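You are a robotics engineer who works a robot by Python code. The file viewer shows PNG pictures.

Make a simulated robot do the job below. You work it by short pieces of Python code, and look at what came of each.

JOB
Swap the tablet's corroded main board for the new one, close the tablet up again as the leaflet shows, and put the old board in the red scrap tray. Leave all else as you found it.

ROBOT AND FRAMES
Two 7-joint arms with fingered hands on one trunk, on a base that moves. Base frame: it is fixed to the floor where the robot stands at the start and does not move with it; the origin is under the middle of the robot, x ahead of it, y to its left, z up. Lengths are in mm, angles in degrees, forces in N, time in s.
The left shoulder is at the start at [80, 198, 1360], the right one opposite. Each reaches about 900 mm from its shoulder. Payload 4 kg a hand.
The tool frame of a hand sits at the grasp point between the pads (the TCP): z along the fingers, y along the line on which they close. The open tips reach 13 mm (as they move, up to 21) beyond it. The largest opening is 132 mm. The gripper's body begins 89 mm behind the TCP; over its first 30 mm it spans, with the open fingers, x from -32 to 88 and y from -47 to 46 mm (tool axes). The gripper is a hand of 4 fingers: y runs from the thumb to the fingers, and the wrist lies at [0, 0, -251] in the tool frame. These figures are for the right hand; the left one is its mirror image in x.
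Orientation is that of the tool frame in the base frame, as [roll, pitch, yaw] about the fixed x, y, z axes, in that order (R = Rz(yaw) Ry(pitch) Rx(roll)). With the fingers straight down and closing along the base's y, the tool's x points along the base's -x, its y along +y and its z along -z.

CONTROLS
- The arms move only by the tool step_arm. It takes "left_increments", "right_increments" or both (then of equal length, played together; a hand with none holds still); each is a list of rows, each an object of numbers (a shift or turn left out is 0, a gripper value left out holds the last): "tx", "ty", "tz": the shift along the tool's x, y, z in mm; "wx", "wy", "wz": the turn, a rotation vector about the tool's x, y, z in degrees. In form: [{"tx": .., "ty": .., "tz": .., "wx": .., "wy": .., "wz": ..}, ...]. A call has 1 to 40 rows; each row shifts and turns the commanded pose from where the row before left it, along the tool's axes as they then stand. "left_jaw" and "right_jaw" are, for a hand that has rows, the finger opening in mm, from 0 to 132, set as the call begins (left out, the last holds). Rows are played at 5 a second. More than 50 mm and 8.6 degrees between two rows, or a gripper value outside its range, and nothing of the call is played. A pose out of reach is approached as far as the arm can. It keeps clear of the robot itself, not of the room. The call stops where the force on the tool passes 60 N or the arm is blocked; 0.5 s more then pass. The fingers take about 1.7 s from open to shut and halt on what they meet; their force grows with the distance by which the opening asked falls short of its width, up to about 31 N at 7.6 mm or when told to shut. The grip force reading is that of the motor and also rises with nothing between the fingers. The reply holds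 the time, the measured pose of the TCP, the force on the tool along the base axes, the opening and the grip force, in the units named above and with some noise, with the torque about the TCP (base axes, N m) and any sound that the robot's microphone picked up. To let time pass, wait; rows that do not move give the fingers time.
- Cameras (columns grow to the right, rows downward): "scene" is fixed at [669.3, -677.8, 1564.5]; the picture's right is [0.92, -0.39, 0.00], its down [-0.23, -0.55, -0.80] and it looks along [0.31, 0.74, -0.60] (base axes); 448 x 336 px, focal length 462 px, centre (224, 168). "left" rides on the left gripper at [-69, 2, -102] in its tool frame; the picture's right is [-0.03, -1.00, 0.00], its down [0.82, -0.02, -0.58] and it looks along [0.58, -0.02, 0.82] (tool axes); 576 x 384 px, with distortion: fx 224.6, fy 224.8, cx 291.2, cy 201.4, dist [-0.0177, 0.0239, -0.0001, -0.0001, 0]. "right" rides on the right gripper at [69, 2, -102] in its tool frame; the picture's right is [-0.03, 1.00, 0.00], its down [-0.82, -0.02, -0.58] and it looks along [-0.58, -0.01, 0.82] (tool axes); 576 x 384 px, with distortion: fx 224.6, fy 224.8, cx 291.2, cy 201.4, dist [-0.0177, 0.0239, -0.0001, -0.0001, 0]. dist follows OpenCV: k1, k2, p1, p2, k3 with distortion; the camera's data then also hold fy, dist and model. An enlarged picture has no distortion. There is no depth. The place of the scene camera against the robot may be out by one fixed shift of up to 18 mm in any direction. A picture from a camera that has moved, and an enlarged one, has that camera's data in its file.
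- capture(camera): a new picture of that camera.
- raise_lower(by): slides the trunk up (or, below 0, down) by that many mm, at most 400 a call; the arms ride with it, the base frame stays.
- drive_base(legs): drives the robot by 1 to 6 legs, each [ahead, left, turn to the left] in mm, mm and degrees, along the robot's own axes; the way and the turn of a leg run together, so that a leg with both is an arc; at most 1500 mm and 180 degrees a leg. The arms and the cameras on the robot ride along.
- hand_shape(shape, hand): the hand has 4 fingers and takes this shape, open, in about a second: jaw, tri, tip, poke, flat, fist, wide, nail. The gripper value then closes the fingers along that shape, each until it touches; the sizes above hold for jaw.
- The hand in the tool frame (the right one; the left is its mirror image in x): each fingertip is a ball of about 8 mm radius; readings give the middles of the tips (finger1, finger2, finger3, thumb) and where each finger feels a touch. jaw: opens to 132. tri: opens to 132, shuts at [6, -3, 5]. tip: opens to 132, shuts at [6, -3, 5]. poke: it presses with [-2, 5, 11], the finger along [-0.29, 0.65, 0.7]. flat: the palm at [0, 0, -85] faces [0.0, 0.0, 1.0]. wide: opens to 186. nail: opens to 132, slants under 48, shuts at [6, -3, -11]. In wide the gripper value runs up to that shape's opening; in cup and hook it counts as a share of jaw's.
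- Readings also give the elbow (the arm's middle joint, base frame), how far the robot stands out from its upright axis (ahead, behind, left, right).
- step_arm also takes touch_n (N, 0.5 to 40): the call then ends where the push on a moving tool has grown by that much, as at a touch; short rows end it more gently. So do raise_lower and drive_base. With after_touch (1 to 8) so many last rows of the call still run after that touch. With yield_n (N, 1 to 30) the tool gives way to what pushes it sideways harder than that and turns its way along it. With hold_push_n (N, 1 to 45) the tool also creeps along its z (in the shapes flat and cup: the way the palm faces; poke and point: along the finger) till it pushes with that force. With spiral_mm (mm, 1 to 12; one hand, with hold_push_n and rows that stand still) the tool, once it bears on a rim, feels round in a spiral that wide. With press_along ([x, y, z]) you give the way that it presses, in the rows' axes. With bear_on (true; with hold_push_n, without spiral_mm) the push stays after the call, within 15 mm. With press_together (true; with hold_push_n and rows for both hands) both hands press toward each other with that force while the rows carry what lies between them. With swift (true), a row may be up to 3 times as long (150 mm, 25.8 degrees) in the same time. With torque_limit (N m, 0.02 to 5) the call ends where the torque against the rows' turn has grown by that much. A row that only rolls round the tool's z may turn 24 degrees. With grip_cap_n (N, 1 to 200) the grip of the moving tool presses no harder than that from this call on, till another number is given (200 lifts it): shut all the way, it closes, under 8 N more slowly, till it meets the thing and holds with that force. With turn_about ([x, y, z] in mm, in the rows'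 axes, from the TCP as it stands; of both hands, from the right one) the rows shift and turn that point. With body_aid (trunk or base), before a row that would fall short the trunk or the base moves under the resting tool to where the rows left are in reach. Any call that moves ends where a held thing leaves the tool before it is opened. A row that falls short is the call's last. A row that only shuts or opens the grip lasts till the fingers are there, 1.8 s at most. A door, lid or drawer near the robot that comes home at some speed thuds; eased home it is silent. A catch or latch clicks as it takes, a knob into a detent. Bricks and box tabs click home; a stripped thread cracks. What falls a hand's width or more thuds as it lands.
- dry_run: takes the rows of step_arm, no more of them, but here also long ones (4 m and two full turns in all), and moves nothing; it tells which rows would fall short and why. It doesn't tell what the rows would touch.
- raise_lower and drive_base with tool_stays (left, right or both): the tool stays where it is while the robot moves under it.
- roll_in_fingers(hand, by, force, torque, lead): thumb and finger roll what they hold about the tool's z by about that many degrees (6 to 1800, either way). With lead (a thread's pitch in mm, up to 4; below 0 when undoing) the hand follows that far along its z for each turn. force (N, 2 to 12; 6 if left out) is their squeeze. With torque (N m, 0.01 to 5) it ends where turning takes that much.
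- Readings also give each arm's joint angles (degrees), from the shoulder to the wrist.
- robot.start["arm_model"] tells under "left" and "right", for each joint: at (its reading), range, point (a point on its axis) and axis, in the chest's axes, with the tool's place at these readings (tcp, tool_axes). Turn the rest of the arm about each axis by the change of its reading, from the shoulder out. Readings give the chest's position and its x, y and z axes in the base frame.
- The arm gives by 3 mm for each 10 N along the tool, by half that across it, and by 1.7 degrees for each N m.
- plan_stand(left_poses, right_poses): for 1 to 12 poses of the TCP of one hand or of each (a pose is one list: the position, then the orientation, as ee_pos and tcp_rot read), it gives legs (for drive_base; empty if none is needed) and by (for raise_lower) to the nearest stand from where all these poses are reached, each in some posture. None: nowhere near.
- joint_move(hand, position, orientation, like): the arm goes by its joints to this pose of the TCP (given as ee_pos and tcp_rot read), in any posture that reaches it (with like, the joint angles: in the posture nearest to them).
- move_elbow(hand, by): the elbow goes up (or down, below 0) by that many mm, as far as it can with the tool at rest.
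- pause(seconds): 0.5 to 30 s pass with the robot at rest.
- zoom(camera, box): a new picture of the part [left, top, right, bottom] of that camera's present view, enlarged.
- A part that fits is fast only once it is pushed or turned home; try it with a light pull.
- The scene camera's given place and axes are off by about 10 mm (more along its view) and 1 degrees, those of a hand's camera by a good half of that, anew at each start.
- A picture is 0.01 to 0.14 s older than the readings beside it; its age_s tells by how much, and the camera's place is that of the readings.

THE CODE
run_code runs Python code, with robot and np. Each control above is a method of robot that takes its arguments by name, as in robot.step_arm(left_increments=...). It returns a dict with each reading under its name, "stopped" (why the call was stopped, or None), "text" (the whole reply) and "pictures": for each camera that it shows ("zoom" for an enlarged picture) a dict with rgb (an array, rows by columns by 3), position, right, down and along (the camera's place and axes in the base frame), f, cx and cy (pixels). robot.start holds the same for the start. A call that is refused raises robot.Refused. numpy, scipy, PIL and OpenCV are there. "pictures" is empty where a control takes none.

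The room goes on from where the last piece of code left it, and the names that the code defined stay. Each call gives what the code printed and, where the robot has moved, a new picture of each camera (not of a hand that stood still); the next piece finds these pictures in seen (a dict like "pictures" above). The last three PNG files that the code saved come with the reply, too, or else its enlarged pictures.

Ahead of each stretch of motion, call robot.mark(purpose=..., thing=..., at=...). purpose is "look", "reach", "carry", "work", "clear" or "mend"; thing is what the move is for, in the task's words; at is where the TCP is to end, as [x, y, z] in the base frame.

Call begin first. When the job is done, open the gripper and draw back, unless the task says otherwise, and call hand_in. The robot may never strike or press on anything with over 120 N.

Request:
begin()

```text
The code runs in /workdir/runs/start0.
time_s: 0.0
left_ee_pos: [355.0, 156.2, 950.3]
left_tcp_rot: [179.9, 0.1, 180.0]
left_ft_force: [-0.2, 0.0, -0.3]
left_ft_torque: [-0.06, 0.01, -0.01]
left_grip_width: 131.9
left_grip_force: 0.0
left_shape: jaw
left_fingertips: [[-18.2, 74.1, 4.9], [18.2, 73.6, 5.4], [17.6, -73.8, 4.7], [-19.1, -74.2, 4.7]]
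left_joint angles: [-8.6, -46.4, 72.5, 88.0, 117.0, 151.5, -144.5]
left_elbow: [67.0, 200.3, 1107.9]
right_ee_pos: [361.2, -141.9, 1015.6]
right_tcp_rot: [179.9, 0.1, 179.9]
right_ft_force: [-0.4, -0.6, -0.1]
right_ft_torque: [-0.01, 0.0, -0.01]
right_grip_width: 131.9
right_grip_force: 0.1
right_shape: jaw
right_fingertips: [[17.9, 74.5, 4.6], [-18.1, 74.4, 5.4], [-18.2, -74.1, 5.2], [17.5, -74.3, 4.9]]
right_joint angles: [-11.1, -54.2, 94.3, 77.9, 105.8, 163.9, 26.9]
right_elbow: [78.3, -199.9, 1155.9]
trunk travel left (down, up): [-770.0, 70.0]
robot x, y, heading: [0.5, 0.9, 0.2]
stands out: [450.0, 275.0, 276.0, 286.0]
chest position: [0.6, -0.2, 1360.0]
chest axes: [[1.0, 0.0, -0.0008], [0.0, 1.0, 0.0], [0.0008, 0.0, 1.0]]
at 0 s; pictures: scene, right, left
```

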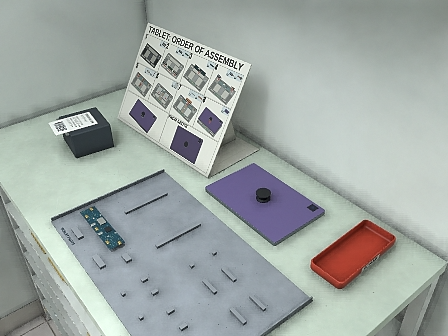

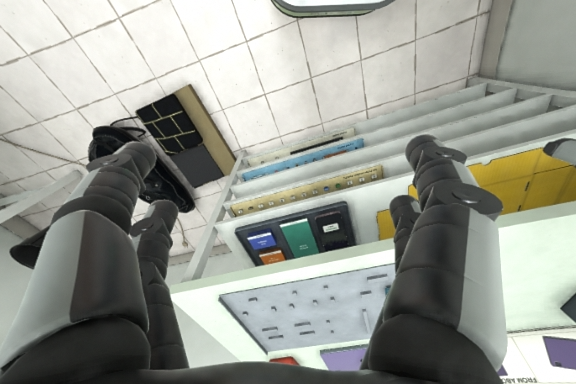

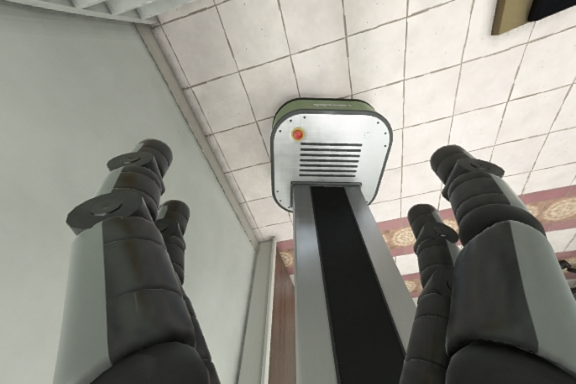

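```python
from PIL import Image
import os
print(robot.start.keys())
print({k:(v if k!='rgb' else v.shape) for k,v in robot.start['pictures']['scene'].items()})
def Z(cam,box,name=None):
    r=robot.zoom(camera=cam,box=box)
    p=r['pictures']['zoom']
    if name: Image.fromarray(p['rgb']).save(name)
    return p
p=Z('scene',[115,15,260,185],'a.png'); print(p['rgb'].shape)
p=Z('scene',[40,160,320,336],'b.png')
p=Z('scene',[195,150,405,300],'c.png')
```

```text
dict_keys(['stopped', 'text', 'time_s', 'left_ee_pos', 'left_tcp_rot', 'left_ft_force', 'left_ft_torque', 'left_grip_width', 'left_grip_force', 'left_shape', 'left_fingertips', 'left_joint angles', 'left_elbow', 'right_ee_pos', 'right_tcp_rot', 'right_ft_force', 'right_ft_torque', 'right_grip_width', 'right_grip_force', 'right_shape', 'right_fingertips', 'right_joint angles', 'right_elbow', 'trunk travel left (down, up)', 'robot x, y, heading', 'stands out', 'chest position', 'chest axes', 'pictures', 'arm_model'])
{'position': array([ 669.3, -677.8, 1564.5]), 'right': array([ 0.9204, -0.3909,  0.    ]), 'down': array([-0.234 , -0.551 , -0.8011]), 'along': array([ 0.3131,  0.7373, -0.5986]), 'f': 461.6, 'cx': 224.0, 'cy': 168.0, 'age_s': 0.073, 'rgb': (336, 448, 3)}
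(336, 448, 3)
at 0 s; pictures: a.png, b.png, c.png
```

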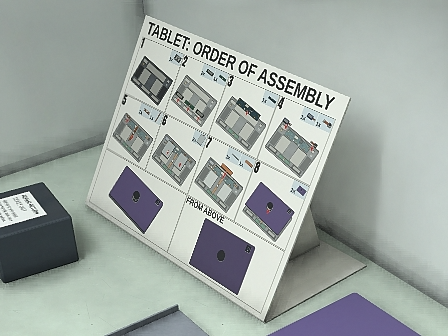

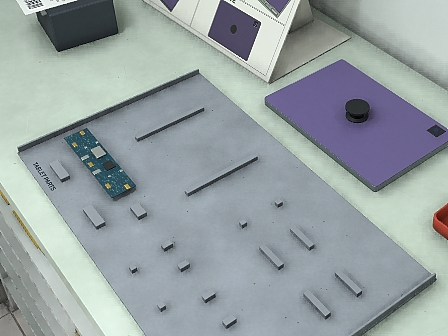

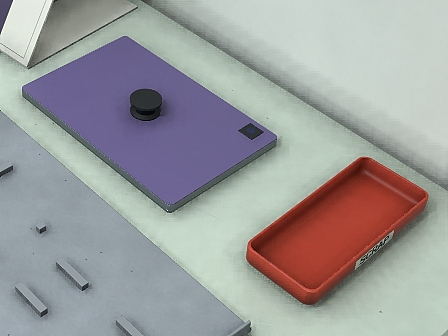

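```python
def ZU(cam,box,name,s=2):
    p=Z(cam,box)
    im=Image.fromarray(p['rgb']); im=im.resize((im.width*s,im.height*s),Image.LANCZOS); im.save(name); return p
ZU('scene',[130,30,194,78],'a.png')
ZU('scene',[180,50,244,98],'b.png')
ZU('scene',[125,62,189,110],'c.png')
```

```text
at 0 s; pictures: a.png, b.png, c.png
```

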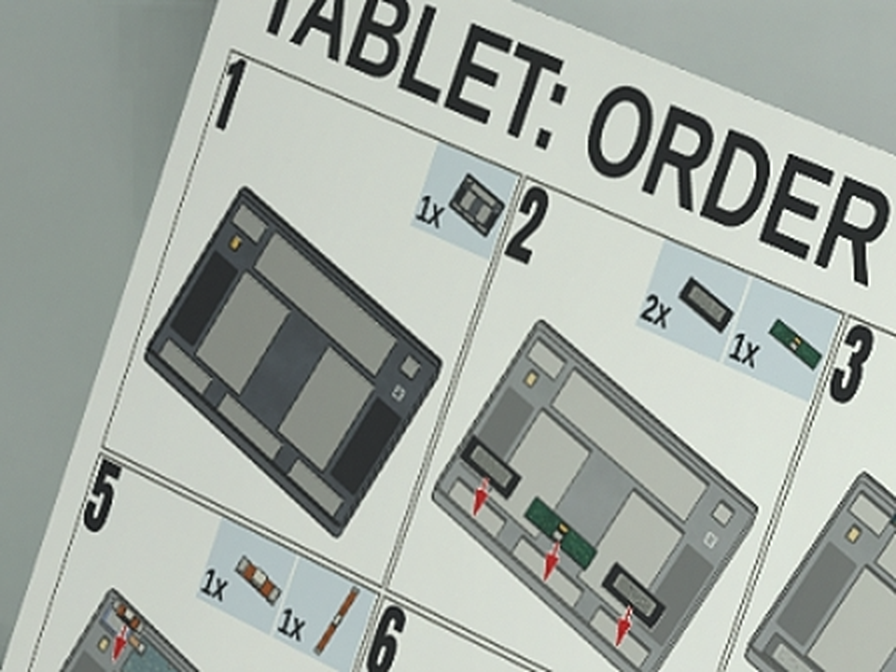

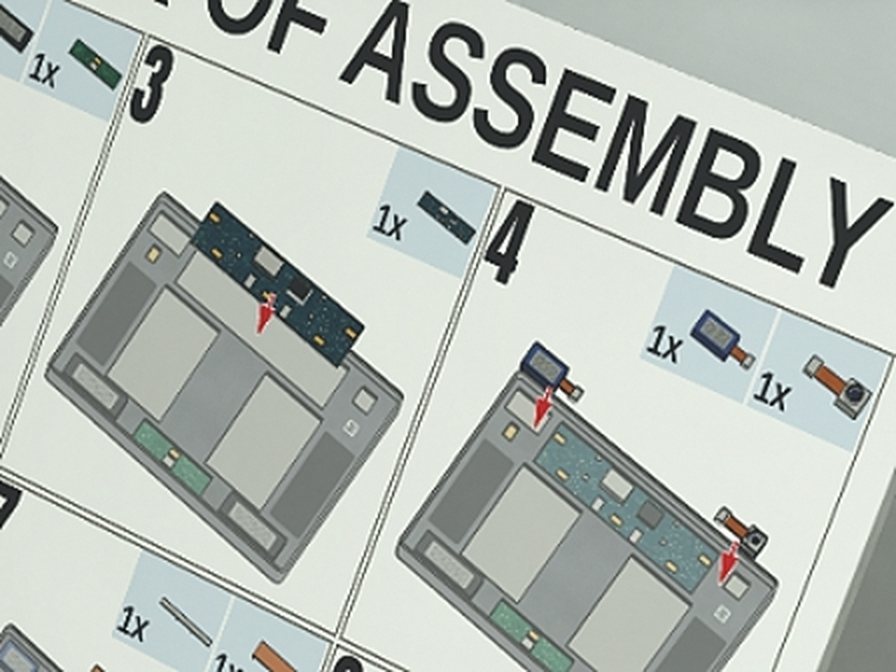

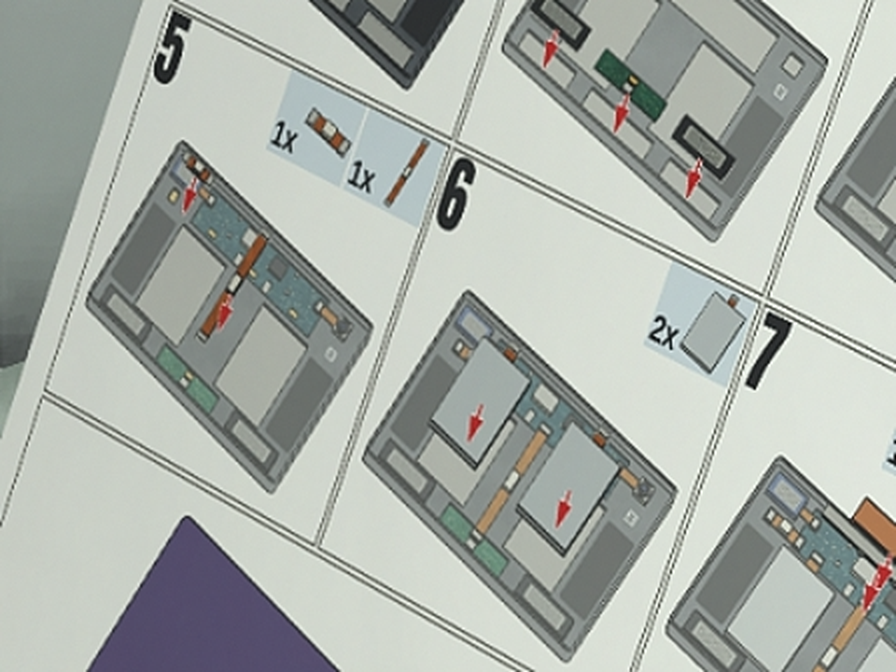

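```python
ZU('scene',[165,84,235,137],'a.png')
ZU('scene',[118,95,218,170],'b.png')
ZU('scene',[40,100,120,160],'c.png')
```

```text
at 0 s; pictures: a.png, b.png, c.png
```

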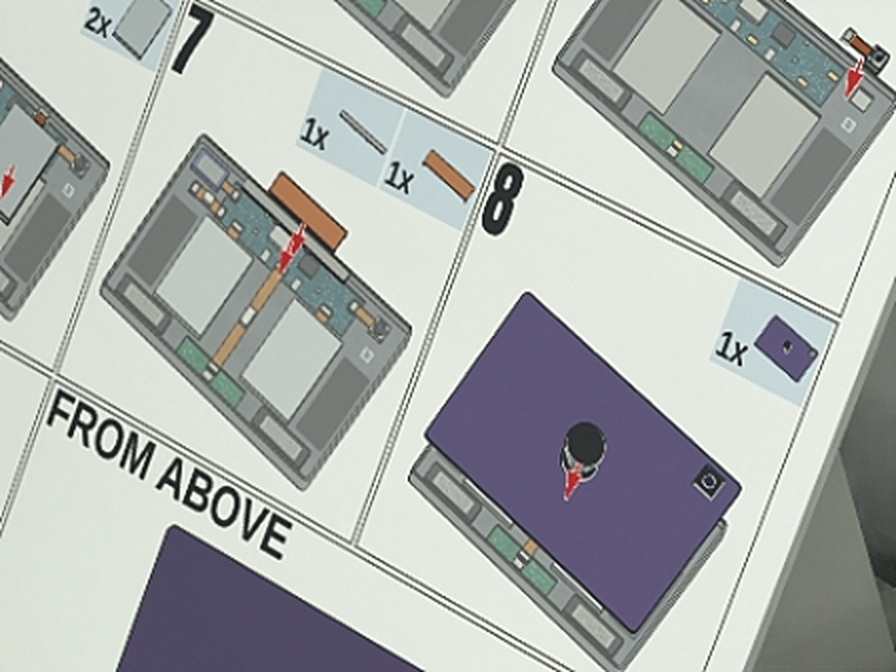

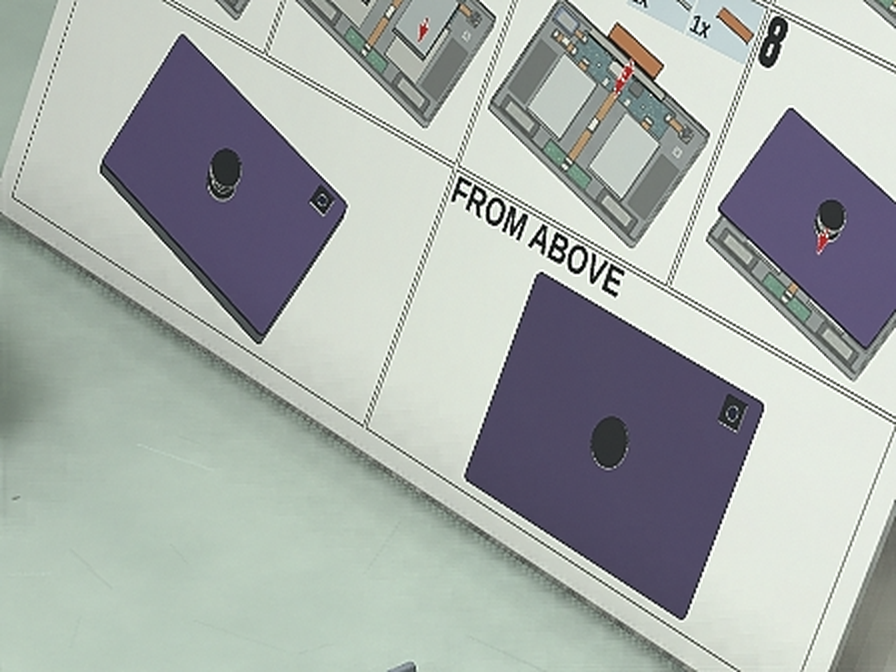

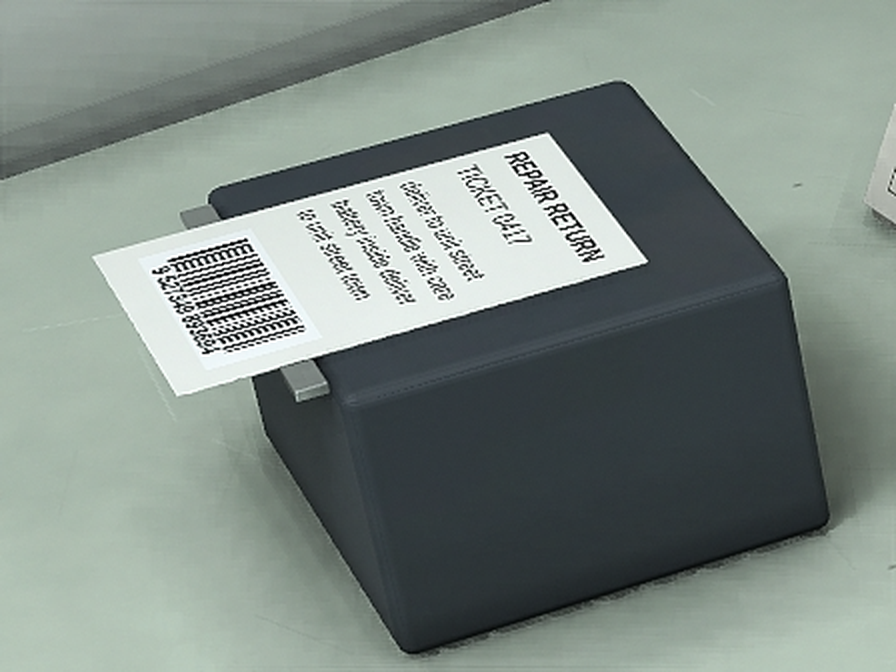

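```python
ZU('scene',[50,195,150,270],'a.png')
ZU('scene',[100,245,220,336],'b.png')
ZU('scene',[180,245,300,336],'c.png')
```

```text
at 0 s; pictures: a.png, b.png, c.png
```

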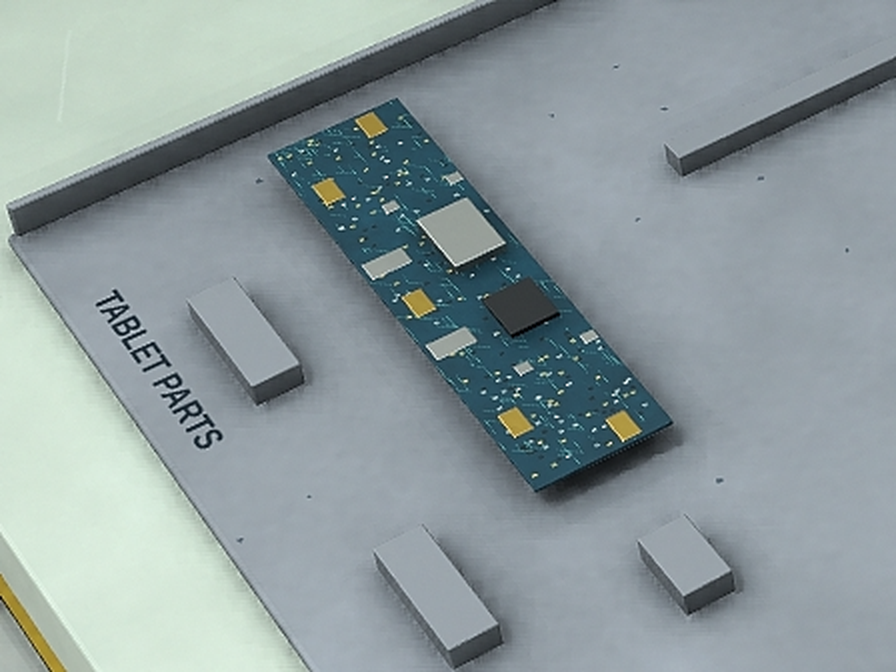

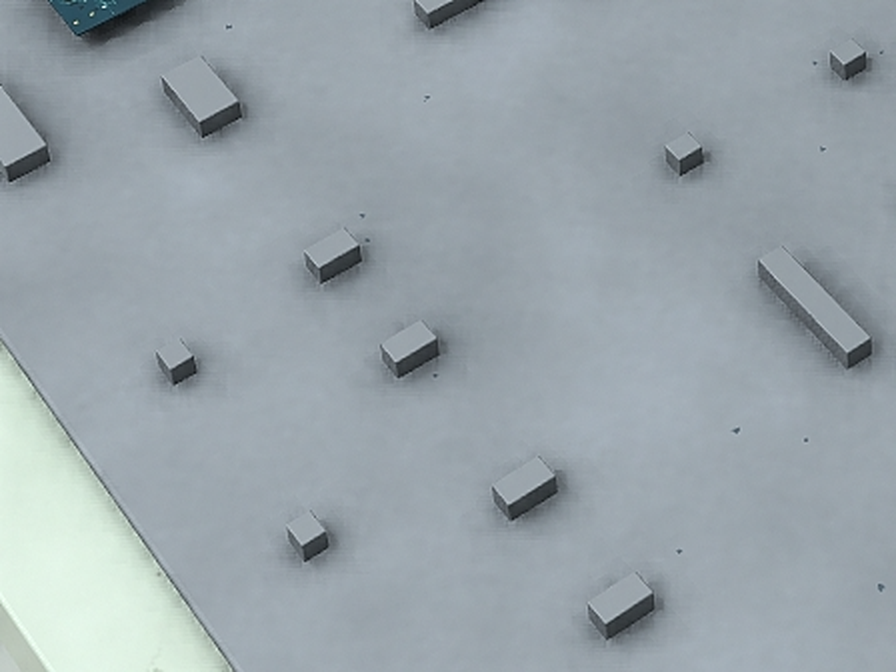

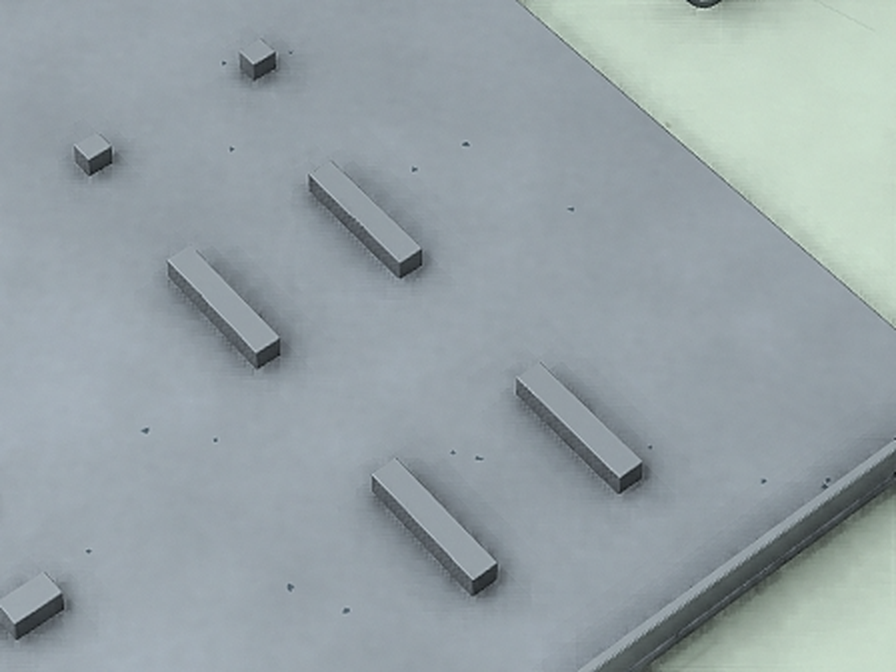

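```python
ZU('scene',[200,155,330,252],'a.png')
p=ZU('right',[200,250,420,384],'b.png')
print({k:(v if k!='rgb' else v.shape) for k,v in p.items()})
print(robot.start['arm_model'])
```

```text
{'position': array([ 293.4, -140.4, 1119.8]), 'right': array([ 2.680e-02,  9.997e-01, -4.000e-04]), 'down': array([ 0.8167, -0.0217,  0.5767]), 'along': array([ 0.5764, -0.0157, -0.8169]), 'f': 586.1, 'cx': 238.5, 'cy': -109.9, 'age_s': 0.051, 'rgb': (384, 576, 3)}
{'left': {'at': [-8.58, -46.39, 72.52, 88.03, 116.97, 151.46, -144.45], 'range': [[-107.0, 107.0], [-66.0, 124.0], [-26.0, 95.0], [2.0, 147.0], [-164.0, 164.0], [-164.0, 164.0], [-172.0, 172.0]], 'point': [[78.8, 197.5, 100.3], [78.9, 197.5, 0.2], [-41.3, 215.7, -115.7], [64.0, 199.8, -250.6], [166.6, 184.3, -243.4], [353.7, 156.1, -158.3], [353.8, 156.0, -228.3]], 'axis': [[-0.0008, 0.0, 1.0], [-0.1492, -0.9888, -0.0001], [-0.1492, -0.9888, -0.0001], [-0.1492, -0.9888, -0.0001], [-0.9019, 0.1361, -0.41], [-0.7054, 0.5036, 0.4989], [-0.0015, 0.0004, 1.0]], 'slides': [False, False, False, False, False, False, False], 'tcp': [354.1, 155.9, -409.7], 'tool_axes': [[-1.0, -0.0001, -0.0015], [-0.0001, 1.0, -0.0004], [0.0015, -0.0004, -1.0]]}, 'right': {'at': [-11.1, -54.17, 94.29, 77.93, 105.82, 163.87, 26.93], 'range': [[-107.0, 107.0], [-66.0, 124.0], [-26.0, 95.0], [2.0, 147.0], [-164.0, 164.0], [-164.0, 164.0], [-172.0, 172.0]], 'point': [[78.8, -197.6, 100.2], [78.9, -197.6, 0.2], [-54.7, -223.8, -98.2], [78.7, -197.6, -203.3], [179.8, -177.8, -189.1], [359.4, -142.5, -91.4], [359.5, -142.5, -161.4]], 'axis': [[0.0008, 0.0, -1.0], [0.1925, -0.9813, 0.0001], [0.1925, -0.9813, 0.0001], [0.1925, -0.9813, 0.0001], [0.8656, 0.1699, 0.4709], [0.7726, 0.3921, -0.4994], [0.0009, 0.0001, -1.0]], 'slides': [False, False, False, False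, False, False, False], 'tcp': [359.7, -142.5, -342.8], 'tool_axes': [[-1.0, 0.0001, -0.0009], [0.0001, 1.0, 0.0001], [0.0009, 0.0001, -1.0]]}}
at 0 s; pictures: a.png, b.png
```

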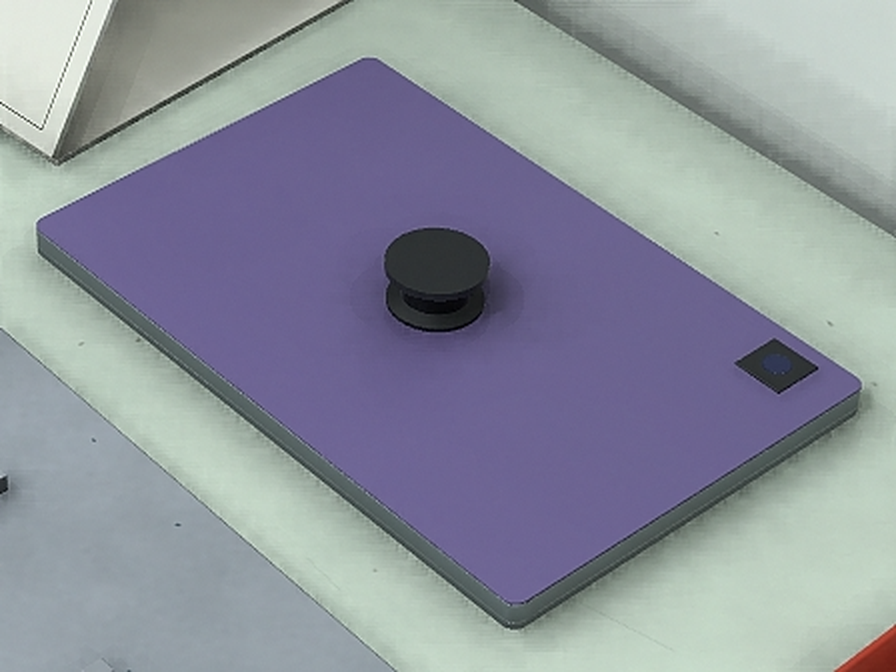

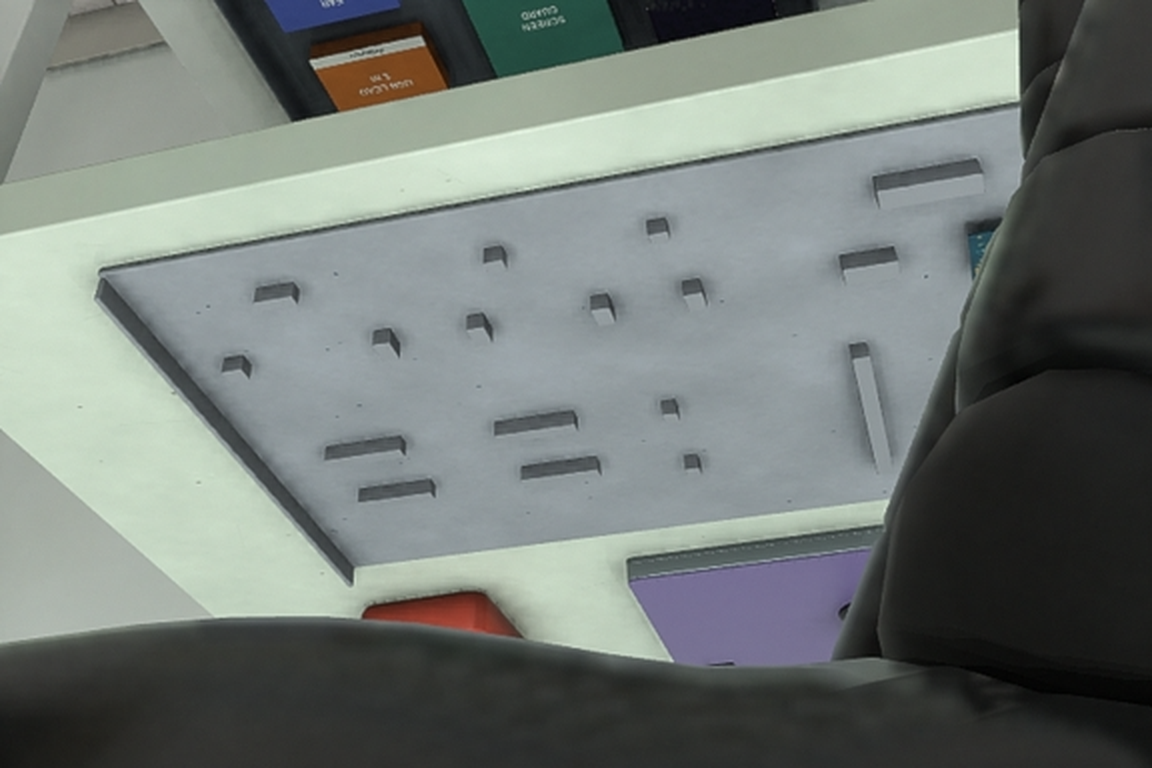

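```python
import cv2
from scipy.spatial.transform import Rotation as Rot
np.set_printoptions(precision=2,suppress=True,linewidth=150)
def ray(p,u,v,s=1):
    # u,v in picture scaled by s (continuous coords)
    u=u/s; v=v/s
    if 'dist' in p and p['dist'] is not None and np.any(p['dist']):
        K=np.array([[p['f'],0,p['cx']],[0,p.get('fy',p['f']),p['cy']],[0,0,1]])
        x,y=cv2.undistortPoints(np.array([[[u,v]]],float),K,np.array(p['dist'],float))[0,0]
    else:
        x=(u-p['cx'])/p['f']; y=(v-p['cy'])/p.get('fy',p['f'])
    d=np.array(p['along'])+x*np.array(p['right'])+y*np.array(p['down'])
    return np.array(p['position'],float),d/np.linalg.norm(d)
def onz(p,u,v,z,s=1):
    o,d=ray(p,u,v,s); return o+d*(z-o[2])/d[2]
def tri(rs):
    A=np.zeros((3,3));b=np.zeros(3)
    for o,d in rs:
        M=np.eye(3)-np.outer(d,d);A+=M;b+=M@o
    x=np.linalg.solve(A,b)
    return x,[float(np.linalg.norm(np.cross(x-o,d))) for o,d in rs]
def proj(p,X,s=1):
    v=np.array(X,float)-p['position']; z=v@p['along']
    x=v@p['right']/z;y=v@p['down']/z
    if 'dist' in p and p['dist'] is not None:
        k=p['dist'];r2=x*x+y*y;g=1+k[0]*r2+k[1]*r2*r2
        x,y=x*g+2*k[2]*x*y+k[3]*(r2+2*x*x),y*g+k[2]*(r2+2*y*y)+2*k[3]*x*y
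    return np.array([p['f']*x+p['cx'],p.get('fy',p['f'])*y+p['cy']])*s
pr=p
sb=Z('scene',[100,245,220,336]); sc=Z('scene',[180,245,300,336]); sa=Z('scene',[50,195,150,270]); st=Z('scene',[200,155,330,252])
for (q,a,b) in [(sb,(175,352),(658,234)),(sb,(307,527),(495,260)),(sb,(684,146),(671,413)),(sb,(848,53),(694,467)),(sb,(332,246),(695,299)),(sb,(621,597),(386,346)),(st,(515,602),(631,582))]:
    print(tri([ray(q,*a,2),ray(pr,*b,2)]))
```

```text
(array([712.5 , -79.79, 842.  ]), [0.3950806854316274, 0.39508068543151603])
(array([ 730.35, -144.9 ,  841.15]), [0.09757009812693553, 0.09757009812688569])
(array([858.57, -64.18, 839.95]), [0.1988095812985268, 0.19880958129846601])
(array([913.77, -48.94, 839.12]), [0.3428987937211734, 0.3428987937209452])
(array([759.35, -61.38, 841.77]), [0.5228058904404775, 0.5228058904408119])
(array([ 795.48, -194.12,  840.72]), [0.1068979508481925, 0.10689795084816427])
(array([1044.43,  -74.21,  840.78]), [0.4371820602915469, 0.43718206029131595])
at 0 s; pictures: 017_zoom.png, 018_zoom.png, 019_zoom.png
```

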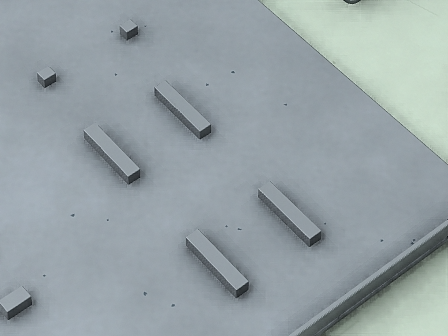

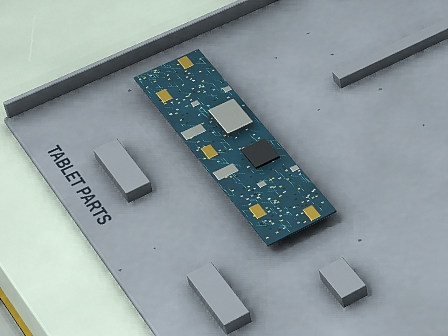

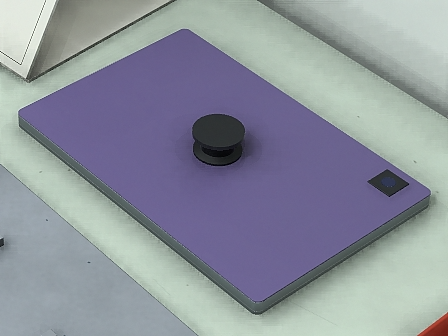

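```python
def ortho(p,z,xr,yr,res,R2=None,org=None):
    # picture: up = +x, left = +y
    xs=np.arange(xr[1],xr[0],-res); ys=np.arange(yr[1],yr[0],-res)
    X,Y=np.meshgrid(xs,ys,indexing='ij')
    if R2 is not None:
        X,Y=org[0]+R2[0,0]*X+R2[0,1]*Y, org[1]+R2[1,0]*X+R2[1,1]*Y
    V=np.stack([X,Y,np.full_like(X,z)],-1)-np.array(p['position'])
    zz=V@p['along']; x=V@p['right']/zz; y=V@p['down']/zz
    if 'dist' in p and p['dist'] is not None:
        k=p['dist'];r2=x*x+y*y;g=1+k[0]*r2+k[1]*r2*r2
        x,y=x*g,y*g
    u=(p['f']*x+p['cx']-0.5).astype(np.float32); v=(p.get('fy',p['f'])*y+p['cy']-0.5).astype(np.float32)
    im=cv2.remap(p['rgb'],u,v,cv2.INTER_CUBIC)
    H,W=p['rgb'].shape[:2]
    m=(u>=0)&(v>=0)&(u<=W-1)&(v<=H-1)&(zz>0)
    return im,m
def mosaic(ps,z,xr,yr,res,R2=None,org=None):
    out=None
    for p in ps:
        im,m=ortho(p,z,xr,yr,res,R2,org)
        if out is None: out=np.zeros_like(im)
        out[m]=im[m]
    return out
def grid(im,xr,yr,res,step=50,col=(255,255,0)):
    im=im.copy()
    for x in np.arange(np.ceil(xr[0]/step)*step,xr[1],step):
        r=int(round((xr[1]-x)/res)); cv2.line(im,(0,r),(10,r),col,1); cv2.putText(im,'%g'%x,(12,r+4),0,0.4,col,1)
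        for y in np.arange(np.ceil(yr[0]/step)*step,yr[1],step):
            c=int(round((yr[1]-y)/res)); cv2.drawMarker(im,(c,r),col,cv2.MARKER_CROSS,5,1)
    for y in np.arange(np.ceil(yr[0]/step)*step,yr[1],step):
        c=int(round((yr[1]-y)/res)); cv2.line(im,(c,0),(c,10),col,1); cv2.putText(im,'%g'%y,(c-12,22),0,0.4,col,1)
    return im
tiles0=[robot.start['pictures']['scene']]
for y0 in range(100,336,68):
    for x0 in range(30,420,92):
        y1=min(y0,336-72); x1=min(x0,448-96)
        tiles0.append(Z('scene',[x1,y1,x1+96,y1+72]))
xr=(600,1300);yr=(-400,450)
Image.fromarray(grid(mosaic(tiles0,841,xr,yr,0.7),xr,yr,0.7)).save('a.png')
```

```text
at 0 s; pictures: a.png
```

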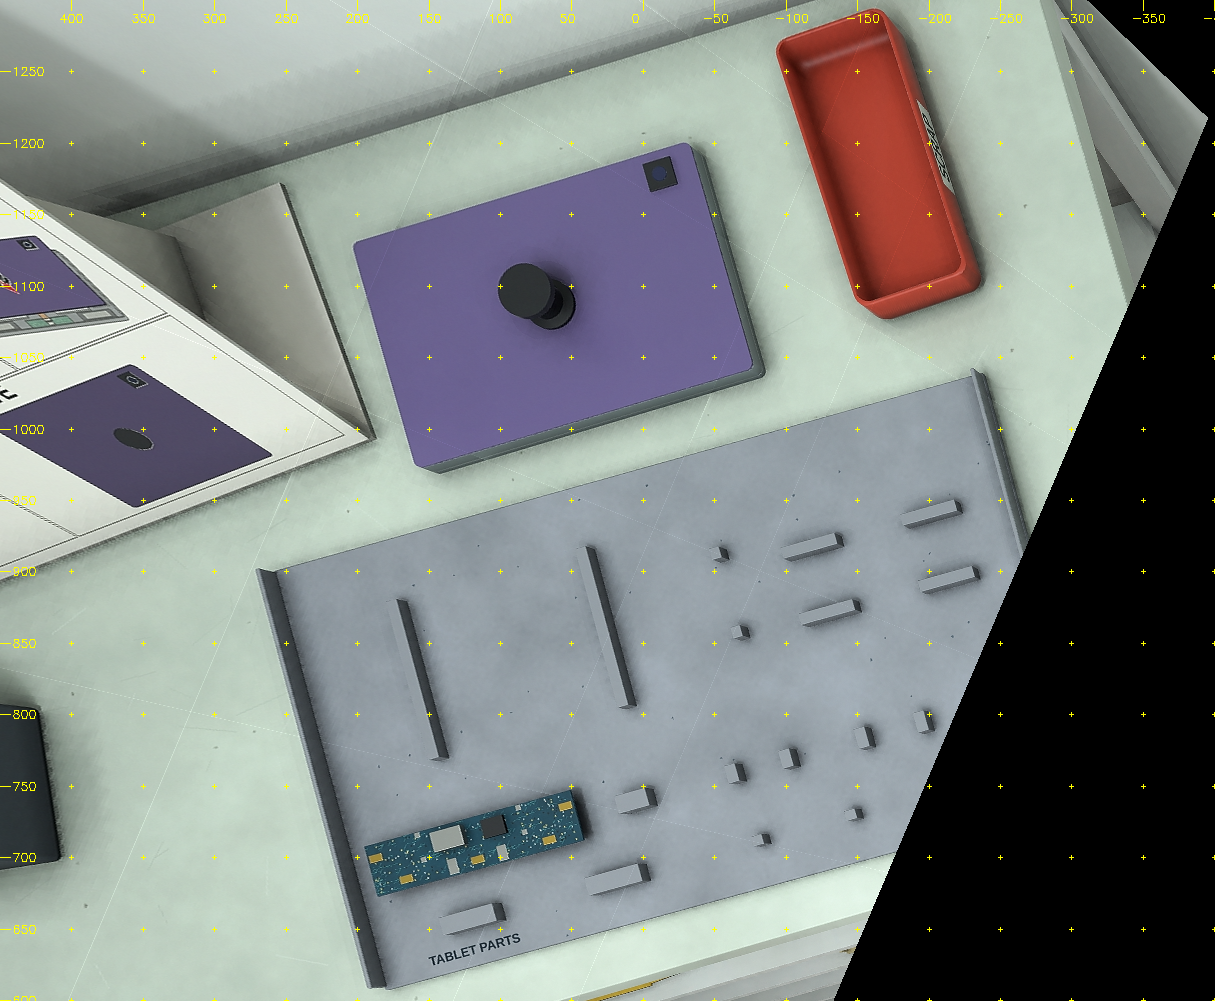

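```python
P0=robot.start['pictures']
print({k:(v if k!='rgb' else v.shape) for k,v in P0['left'].items()})
for z in (100,200,300):
    print(z,[onz(P0['left'],u,v,z) for u,v in [(322,98),(272,130),(392,135),(378,200),(275,190),(325,185)]])
# table edge
print([onz(pr,u,v,828,2) for u,v in [(0,235),(1015,32)]])
S=P0['scene']
print('table',[onz(S,u,v,828) for u,v in [(0,170),(115,336),(448,265),(380,336),(0,128),(120,90),(240,137)]])
for pose in ([1085,62,870,180,0,180],[1165,60,840,180,0,195],[1165,60,840,180,0,105]):
    for h in ('left_poses','right_poses'):
        try:
            r=robot.plan_stand(**{h:[pose]}); print(h,pose,r['text'])
        except Exception as e: print(e)
ZU('scene',[0,170,150,336],'a.png')
ZU('right',[170,60,576,330],'b.png')
```

```text
{'position': array([ 426. ,  156.6, 1051.2]), 'right': array([ 0.03, -1.  , -0.  ]), 'down': array([-0.82, -0.02,  0.58]), 'along': array([-0.58, -0.01, -0.82]), 'f': 224.6, 'cx': 291.2, 'cy': 201.4, 'fy': 224.8, 'dist': array([-0.02,  0.02, -0.  , -0.  ,  0.  ]), 'model': 'radial', 'age_s': 0.028, 'rgb': (384, 576, 3)}
100 [array([251.93,  31.59, 100.  ]), array([120.92, 230.55, 100.  ]), array([ 113.37, -285.05,  100.  ]), array([-227.07, -309.66,  100.  ]), array([-179.94,  222.44,  100.  ]), array([-144.23,  -24.8 ,  100.  ])]
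200 [array([270.23,  44.73, 200.  ]), array([153.  , 222.77, 200.  ]), array([ 146.23, -238.62,  200.  ]), array([-158.41, -260.64,  200.  ]), array([-116.23,  215.52,  200.  ]), array([-84.28,  -5.73, 200.  ])]
300 [array([288.53,  57.87, 300.  ]), array([185.07, 215.  , 300.  ]), array([ 179.1 , -192.19,  300.  ]), array([ -89.75, -211.62,  300.  ]), array([-52.53, 208.6 , 300.  ]), array([-24.33,  13.34, 300.  ])]
[array([ 727.6 , -352.45,  828.  ]), array([615.06,  44.17, 828.  ])]
table [array([504.7 , 453.25, 828.  ]), array([ 678.07, -157.32,  828.  ]), array([1351.66, -263.12,  828.  ]), array([1115.25, -343.  ,  828.  ]), array([511.66, 678.82, 828.  ]), array([900.27, 782.5 , 828.  ]), array([1156.94,  350.64,  828.  ])]
left_poses [1085, 62, 870, 180, 0, 180] legs: [[375.0, -150.0, 0.0], [0.0, 0.0, -30.0]]
by: -200.0
right_poses [1085, 62, 870, 180, 0, 180] legs: [[375.0, -150.0, 0.0], [0.0, 0.0, 90.0]]
by: -200.0
left_poses [1165, 60, 840, 180, 0, 195] legs: [[375.0, -150.0, 0.0], [0.0, 0.0, -60.0]]
by: -200.0
right_poses [1165, 60, 840, 180, 0, 195] legs: None
by: None
left_poses [1165, 60, 840, 180, 0, 105] legs: [[375.0, -150.0, 0.0], [0.0, 0.0, -60.0]]
by: -200.0
right_poses [1165, 60, 840, 180, 0, 105] legs: None
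by: None
at 0 s; pictures: scene, a.png, b.png
```

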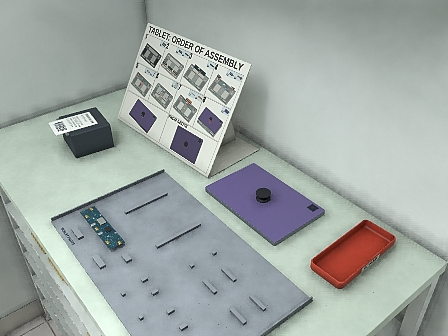

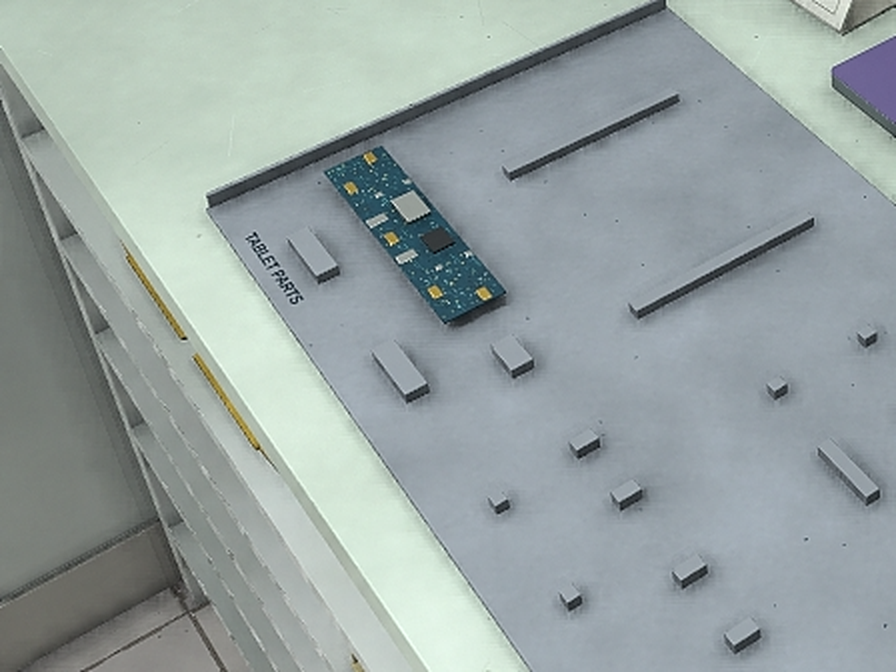

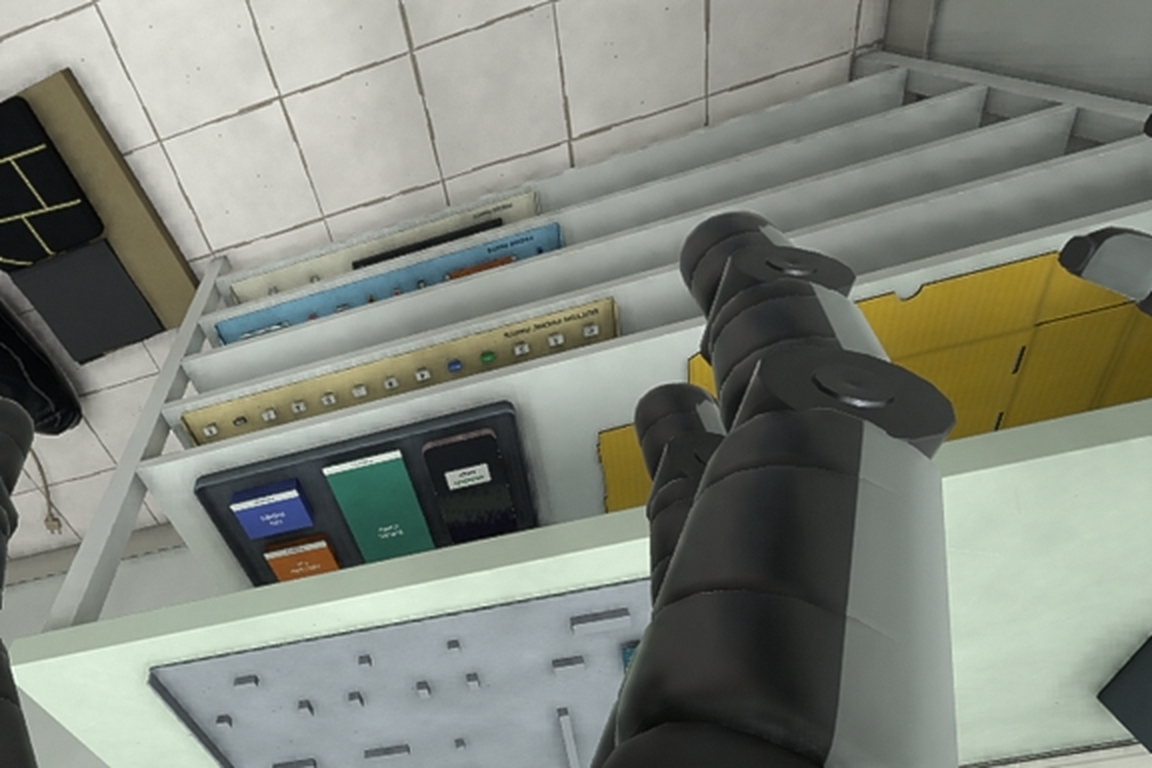

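```python
pl=ZU('left',[240,80,420,230],'a.png')
pz=Z('right',[170,60,576,330])
TH=np.radians(15.5)
def UV(X):
    X=np.array(X,float);c,s=np.cos(TH),np.sin(TH)
    return np.array([c*X[0]+s*X[1],-s*X[0]+c*X[1],*X[2:]])
def XY(B):
    B=np.array(B,float);c,s=np.cos(TH),np.sin(TH)
    return np.array([c*B[0]-s*B[1],s*B[0]+c*B[1],*B[2:]])
print('feet',[UV(onz(pz,u,v,0,2)) for u,v in [(208,258),(222,256),(852,62),(862,52)]])
print('edge',[UV(onz(pr,u,v,828,2)) for u,v in [(0,235),(1015,32)]],[UV(onz(S,u,v,828)) for u,v in [(0,170),(115,336),(448,265),(380,336),(0,128),(120,90),(240,137)]])
print('floor stuff',[UV(onz(pz,u,v,z,2)) for u,v,z in [(68,70,0),(68,70,100),(200,285,0)]])
print('wall',[UV(onz(P0['left'],u,v,0)) for u,v in [(150,30),(255,240)]])
AM=robot.start['arm_model']
def fk(hand,q):
    m=AM[hand];R=np.eye(3);t=np.zeros(3);pts=[]
    for i in range(7):
        a=np.array(m['axis'][i]);a=a/np.linalg.norm(a);p=np.array(m['point'][i])
        pts.append(R@p+t)
        Ri=Rot.from_rotvec(a*np.radians(q[i]-m['at'][i])).as_matrix()
        t=t+R@(p-Ri@p);R=R@Ri
    return R@np.array(m['tcp'])+t,R@np.array(m['tool_axes']).T,np.array(pts)
q=list(AM['left']['at'])
for q3 in (-26,-10,0,10,20,40):
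  row=[]
  for q4 in (2,10,20,30,40):
    q[2]=q3;q[3]=q4
    p,R,pts=fk('left',q); row.append(np.linalg.norm(pts[5]-pts[1]))
  print(q3,np.array(row))
```

```text
feet [array([ 608.77, -610.73,    0.  ]), array([ 612.78, -584.29,    0.  ]), array([606.87, 487.16,   0.  ]), array([596.42, 500.08,   0.  ])]
edge [array([ 606.95, -534.08,  828.  ]), array([ 604.49, -121.8 ,  828.  ])] [array([607.47, 301.89, 828.  ]), array([ 611.36, -332.81,  828.  ]), array([1232.19, -614.77,  828.  ]), array([ 983.02, -628.56,  828.  ]), array([674.46, 517.39, 828.  ]), array([1076.64,  513.46,  828.  ]), array([1208.57,   28.71,  828.  ])]
floor stuff [array([ 257.91, -690.13,    0.  ]), array([ 256.77, -647.58,  100.  ]), array([ 654.1 , -648.11,    0.  ])]
wall [array([612.37, 537.76,   0.  ]), array([-512.81,  522.26,    0.  ])]
-26 [630.84 638.51 643.73 644.07 639.51]
-10 [640.84 645.46 646.83 643.28 634.85]
0 [642.23 644.91 643.84 637.89 627.1 ]
10 [639.84 640.58 637.12 628.82 615.74]
20 [633.71 632.53 626.74 616.18 600.93]
40 [610.59 605.78 595.63 580.94 561.83]
at 0 s; pictures: a.png
```

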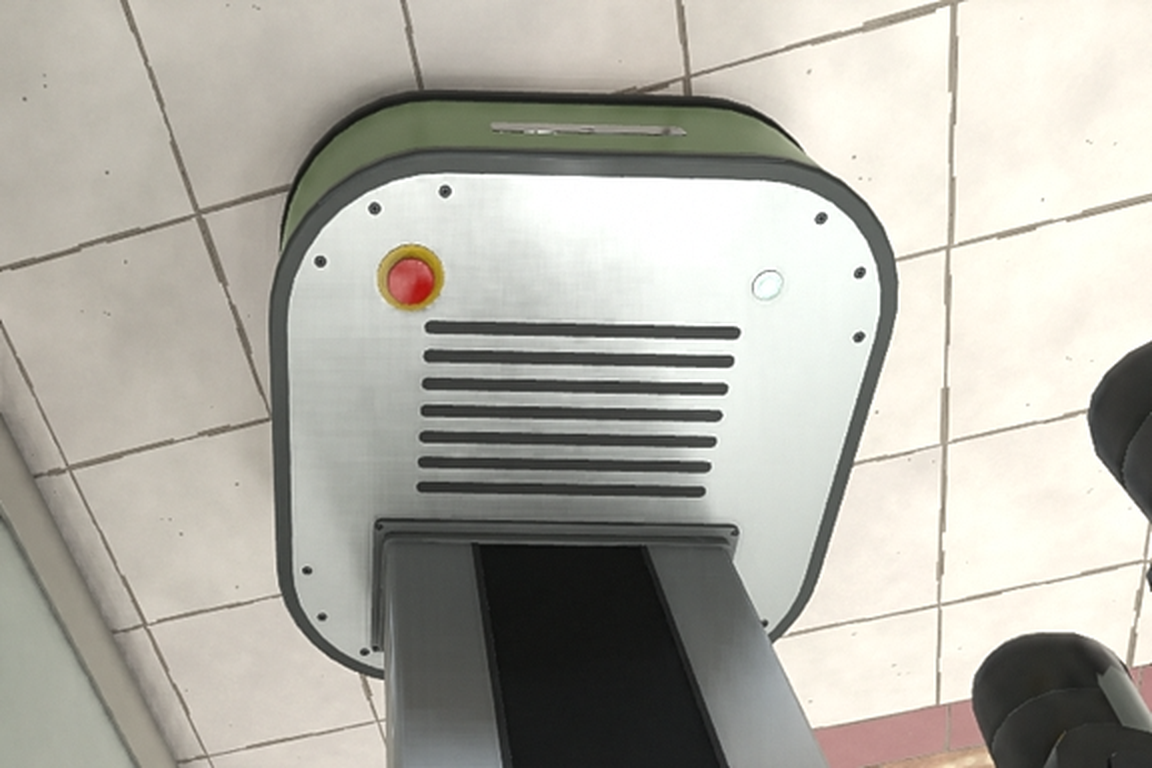

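```python
top=[(430,152),(760,157),(272,300),(277,570),(897,280),(815,590),(380,675),(330,190),(860,195)]
for z in (230,260,290,320):
    print(z,np.array([onz(pl,u,v,z,2)[:2] for u,v in top]).round().tolist())
for z in (10,40,70):
    print(z,np.array([onz(pl,u,v,z,2)[:2] for u,v in [(430,92),(690,96),(285,210),(330,130),(790,132)]]).round().tolist())
```

```text
230 [[236.0, 116.0], [239.0, -109.0], [131.0, 226.0], [-105.0, 228.0], [157.0, -227.0], [-113.0, -234.0], [-215.0, 138.0], [210.0, 184.0], [216.0, -184.0]]
260 [[243.0, 117.0], [246.0, -99.0], [141.0, 224.0], [-85.0, 226.0], [167.0, -213.0], [-93.0, -220.0], [-192.0, 138.0], [218.0, 183.0], [224.0, -172.0]]
290 [[250.0, 119.0], [253.0, -90.0], [152.0, 221.0], [-66.0, 223.0], [177.0, -199.0], [-73.0, -206.0], [-169.0, 139.0], [225.0, 182.0], [231.0, -159.0]]
320 [[257.0, 120.0], [260.0, -80.0], [163.0, 219.0], [-46.0, 220.0], [187.0, -185.0], [-54.0, -191.0], [-145.0, 140.0], [233.0, 181.0], [239.0, -147.0]]
10 [[233.0, 108.0], [236.0, -111.0], [133.0, 231.0], [201.0, 191.0], [210.0, -202.0]]
40 [[239.0, 109.0], [241.0, -103.0], [142.0, 229.0], [208.0, 190.0], [216.0, -191.0]]
70 [[244.0, 110.0], [247.0, -96.0], [150.0, 227.0], [214.0, 189.0], [222.0, -181.0]]
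at 0 s; pictures: none, as the robot has not moved
```

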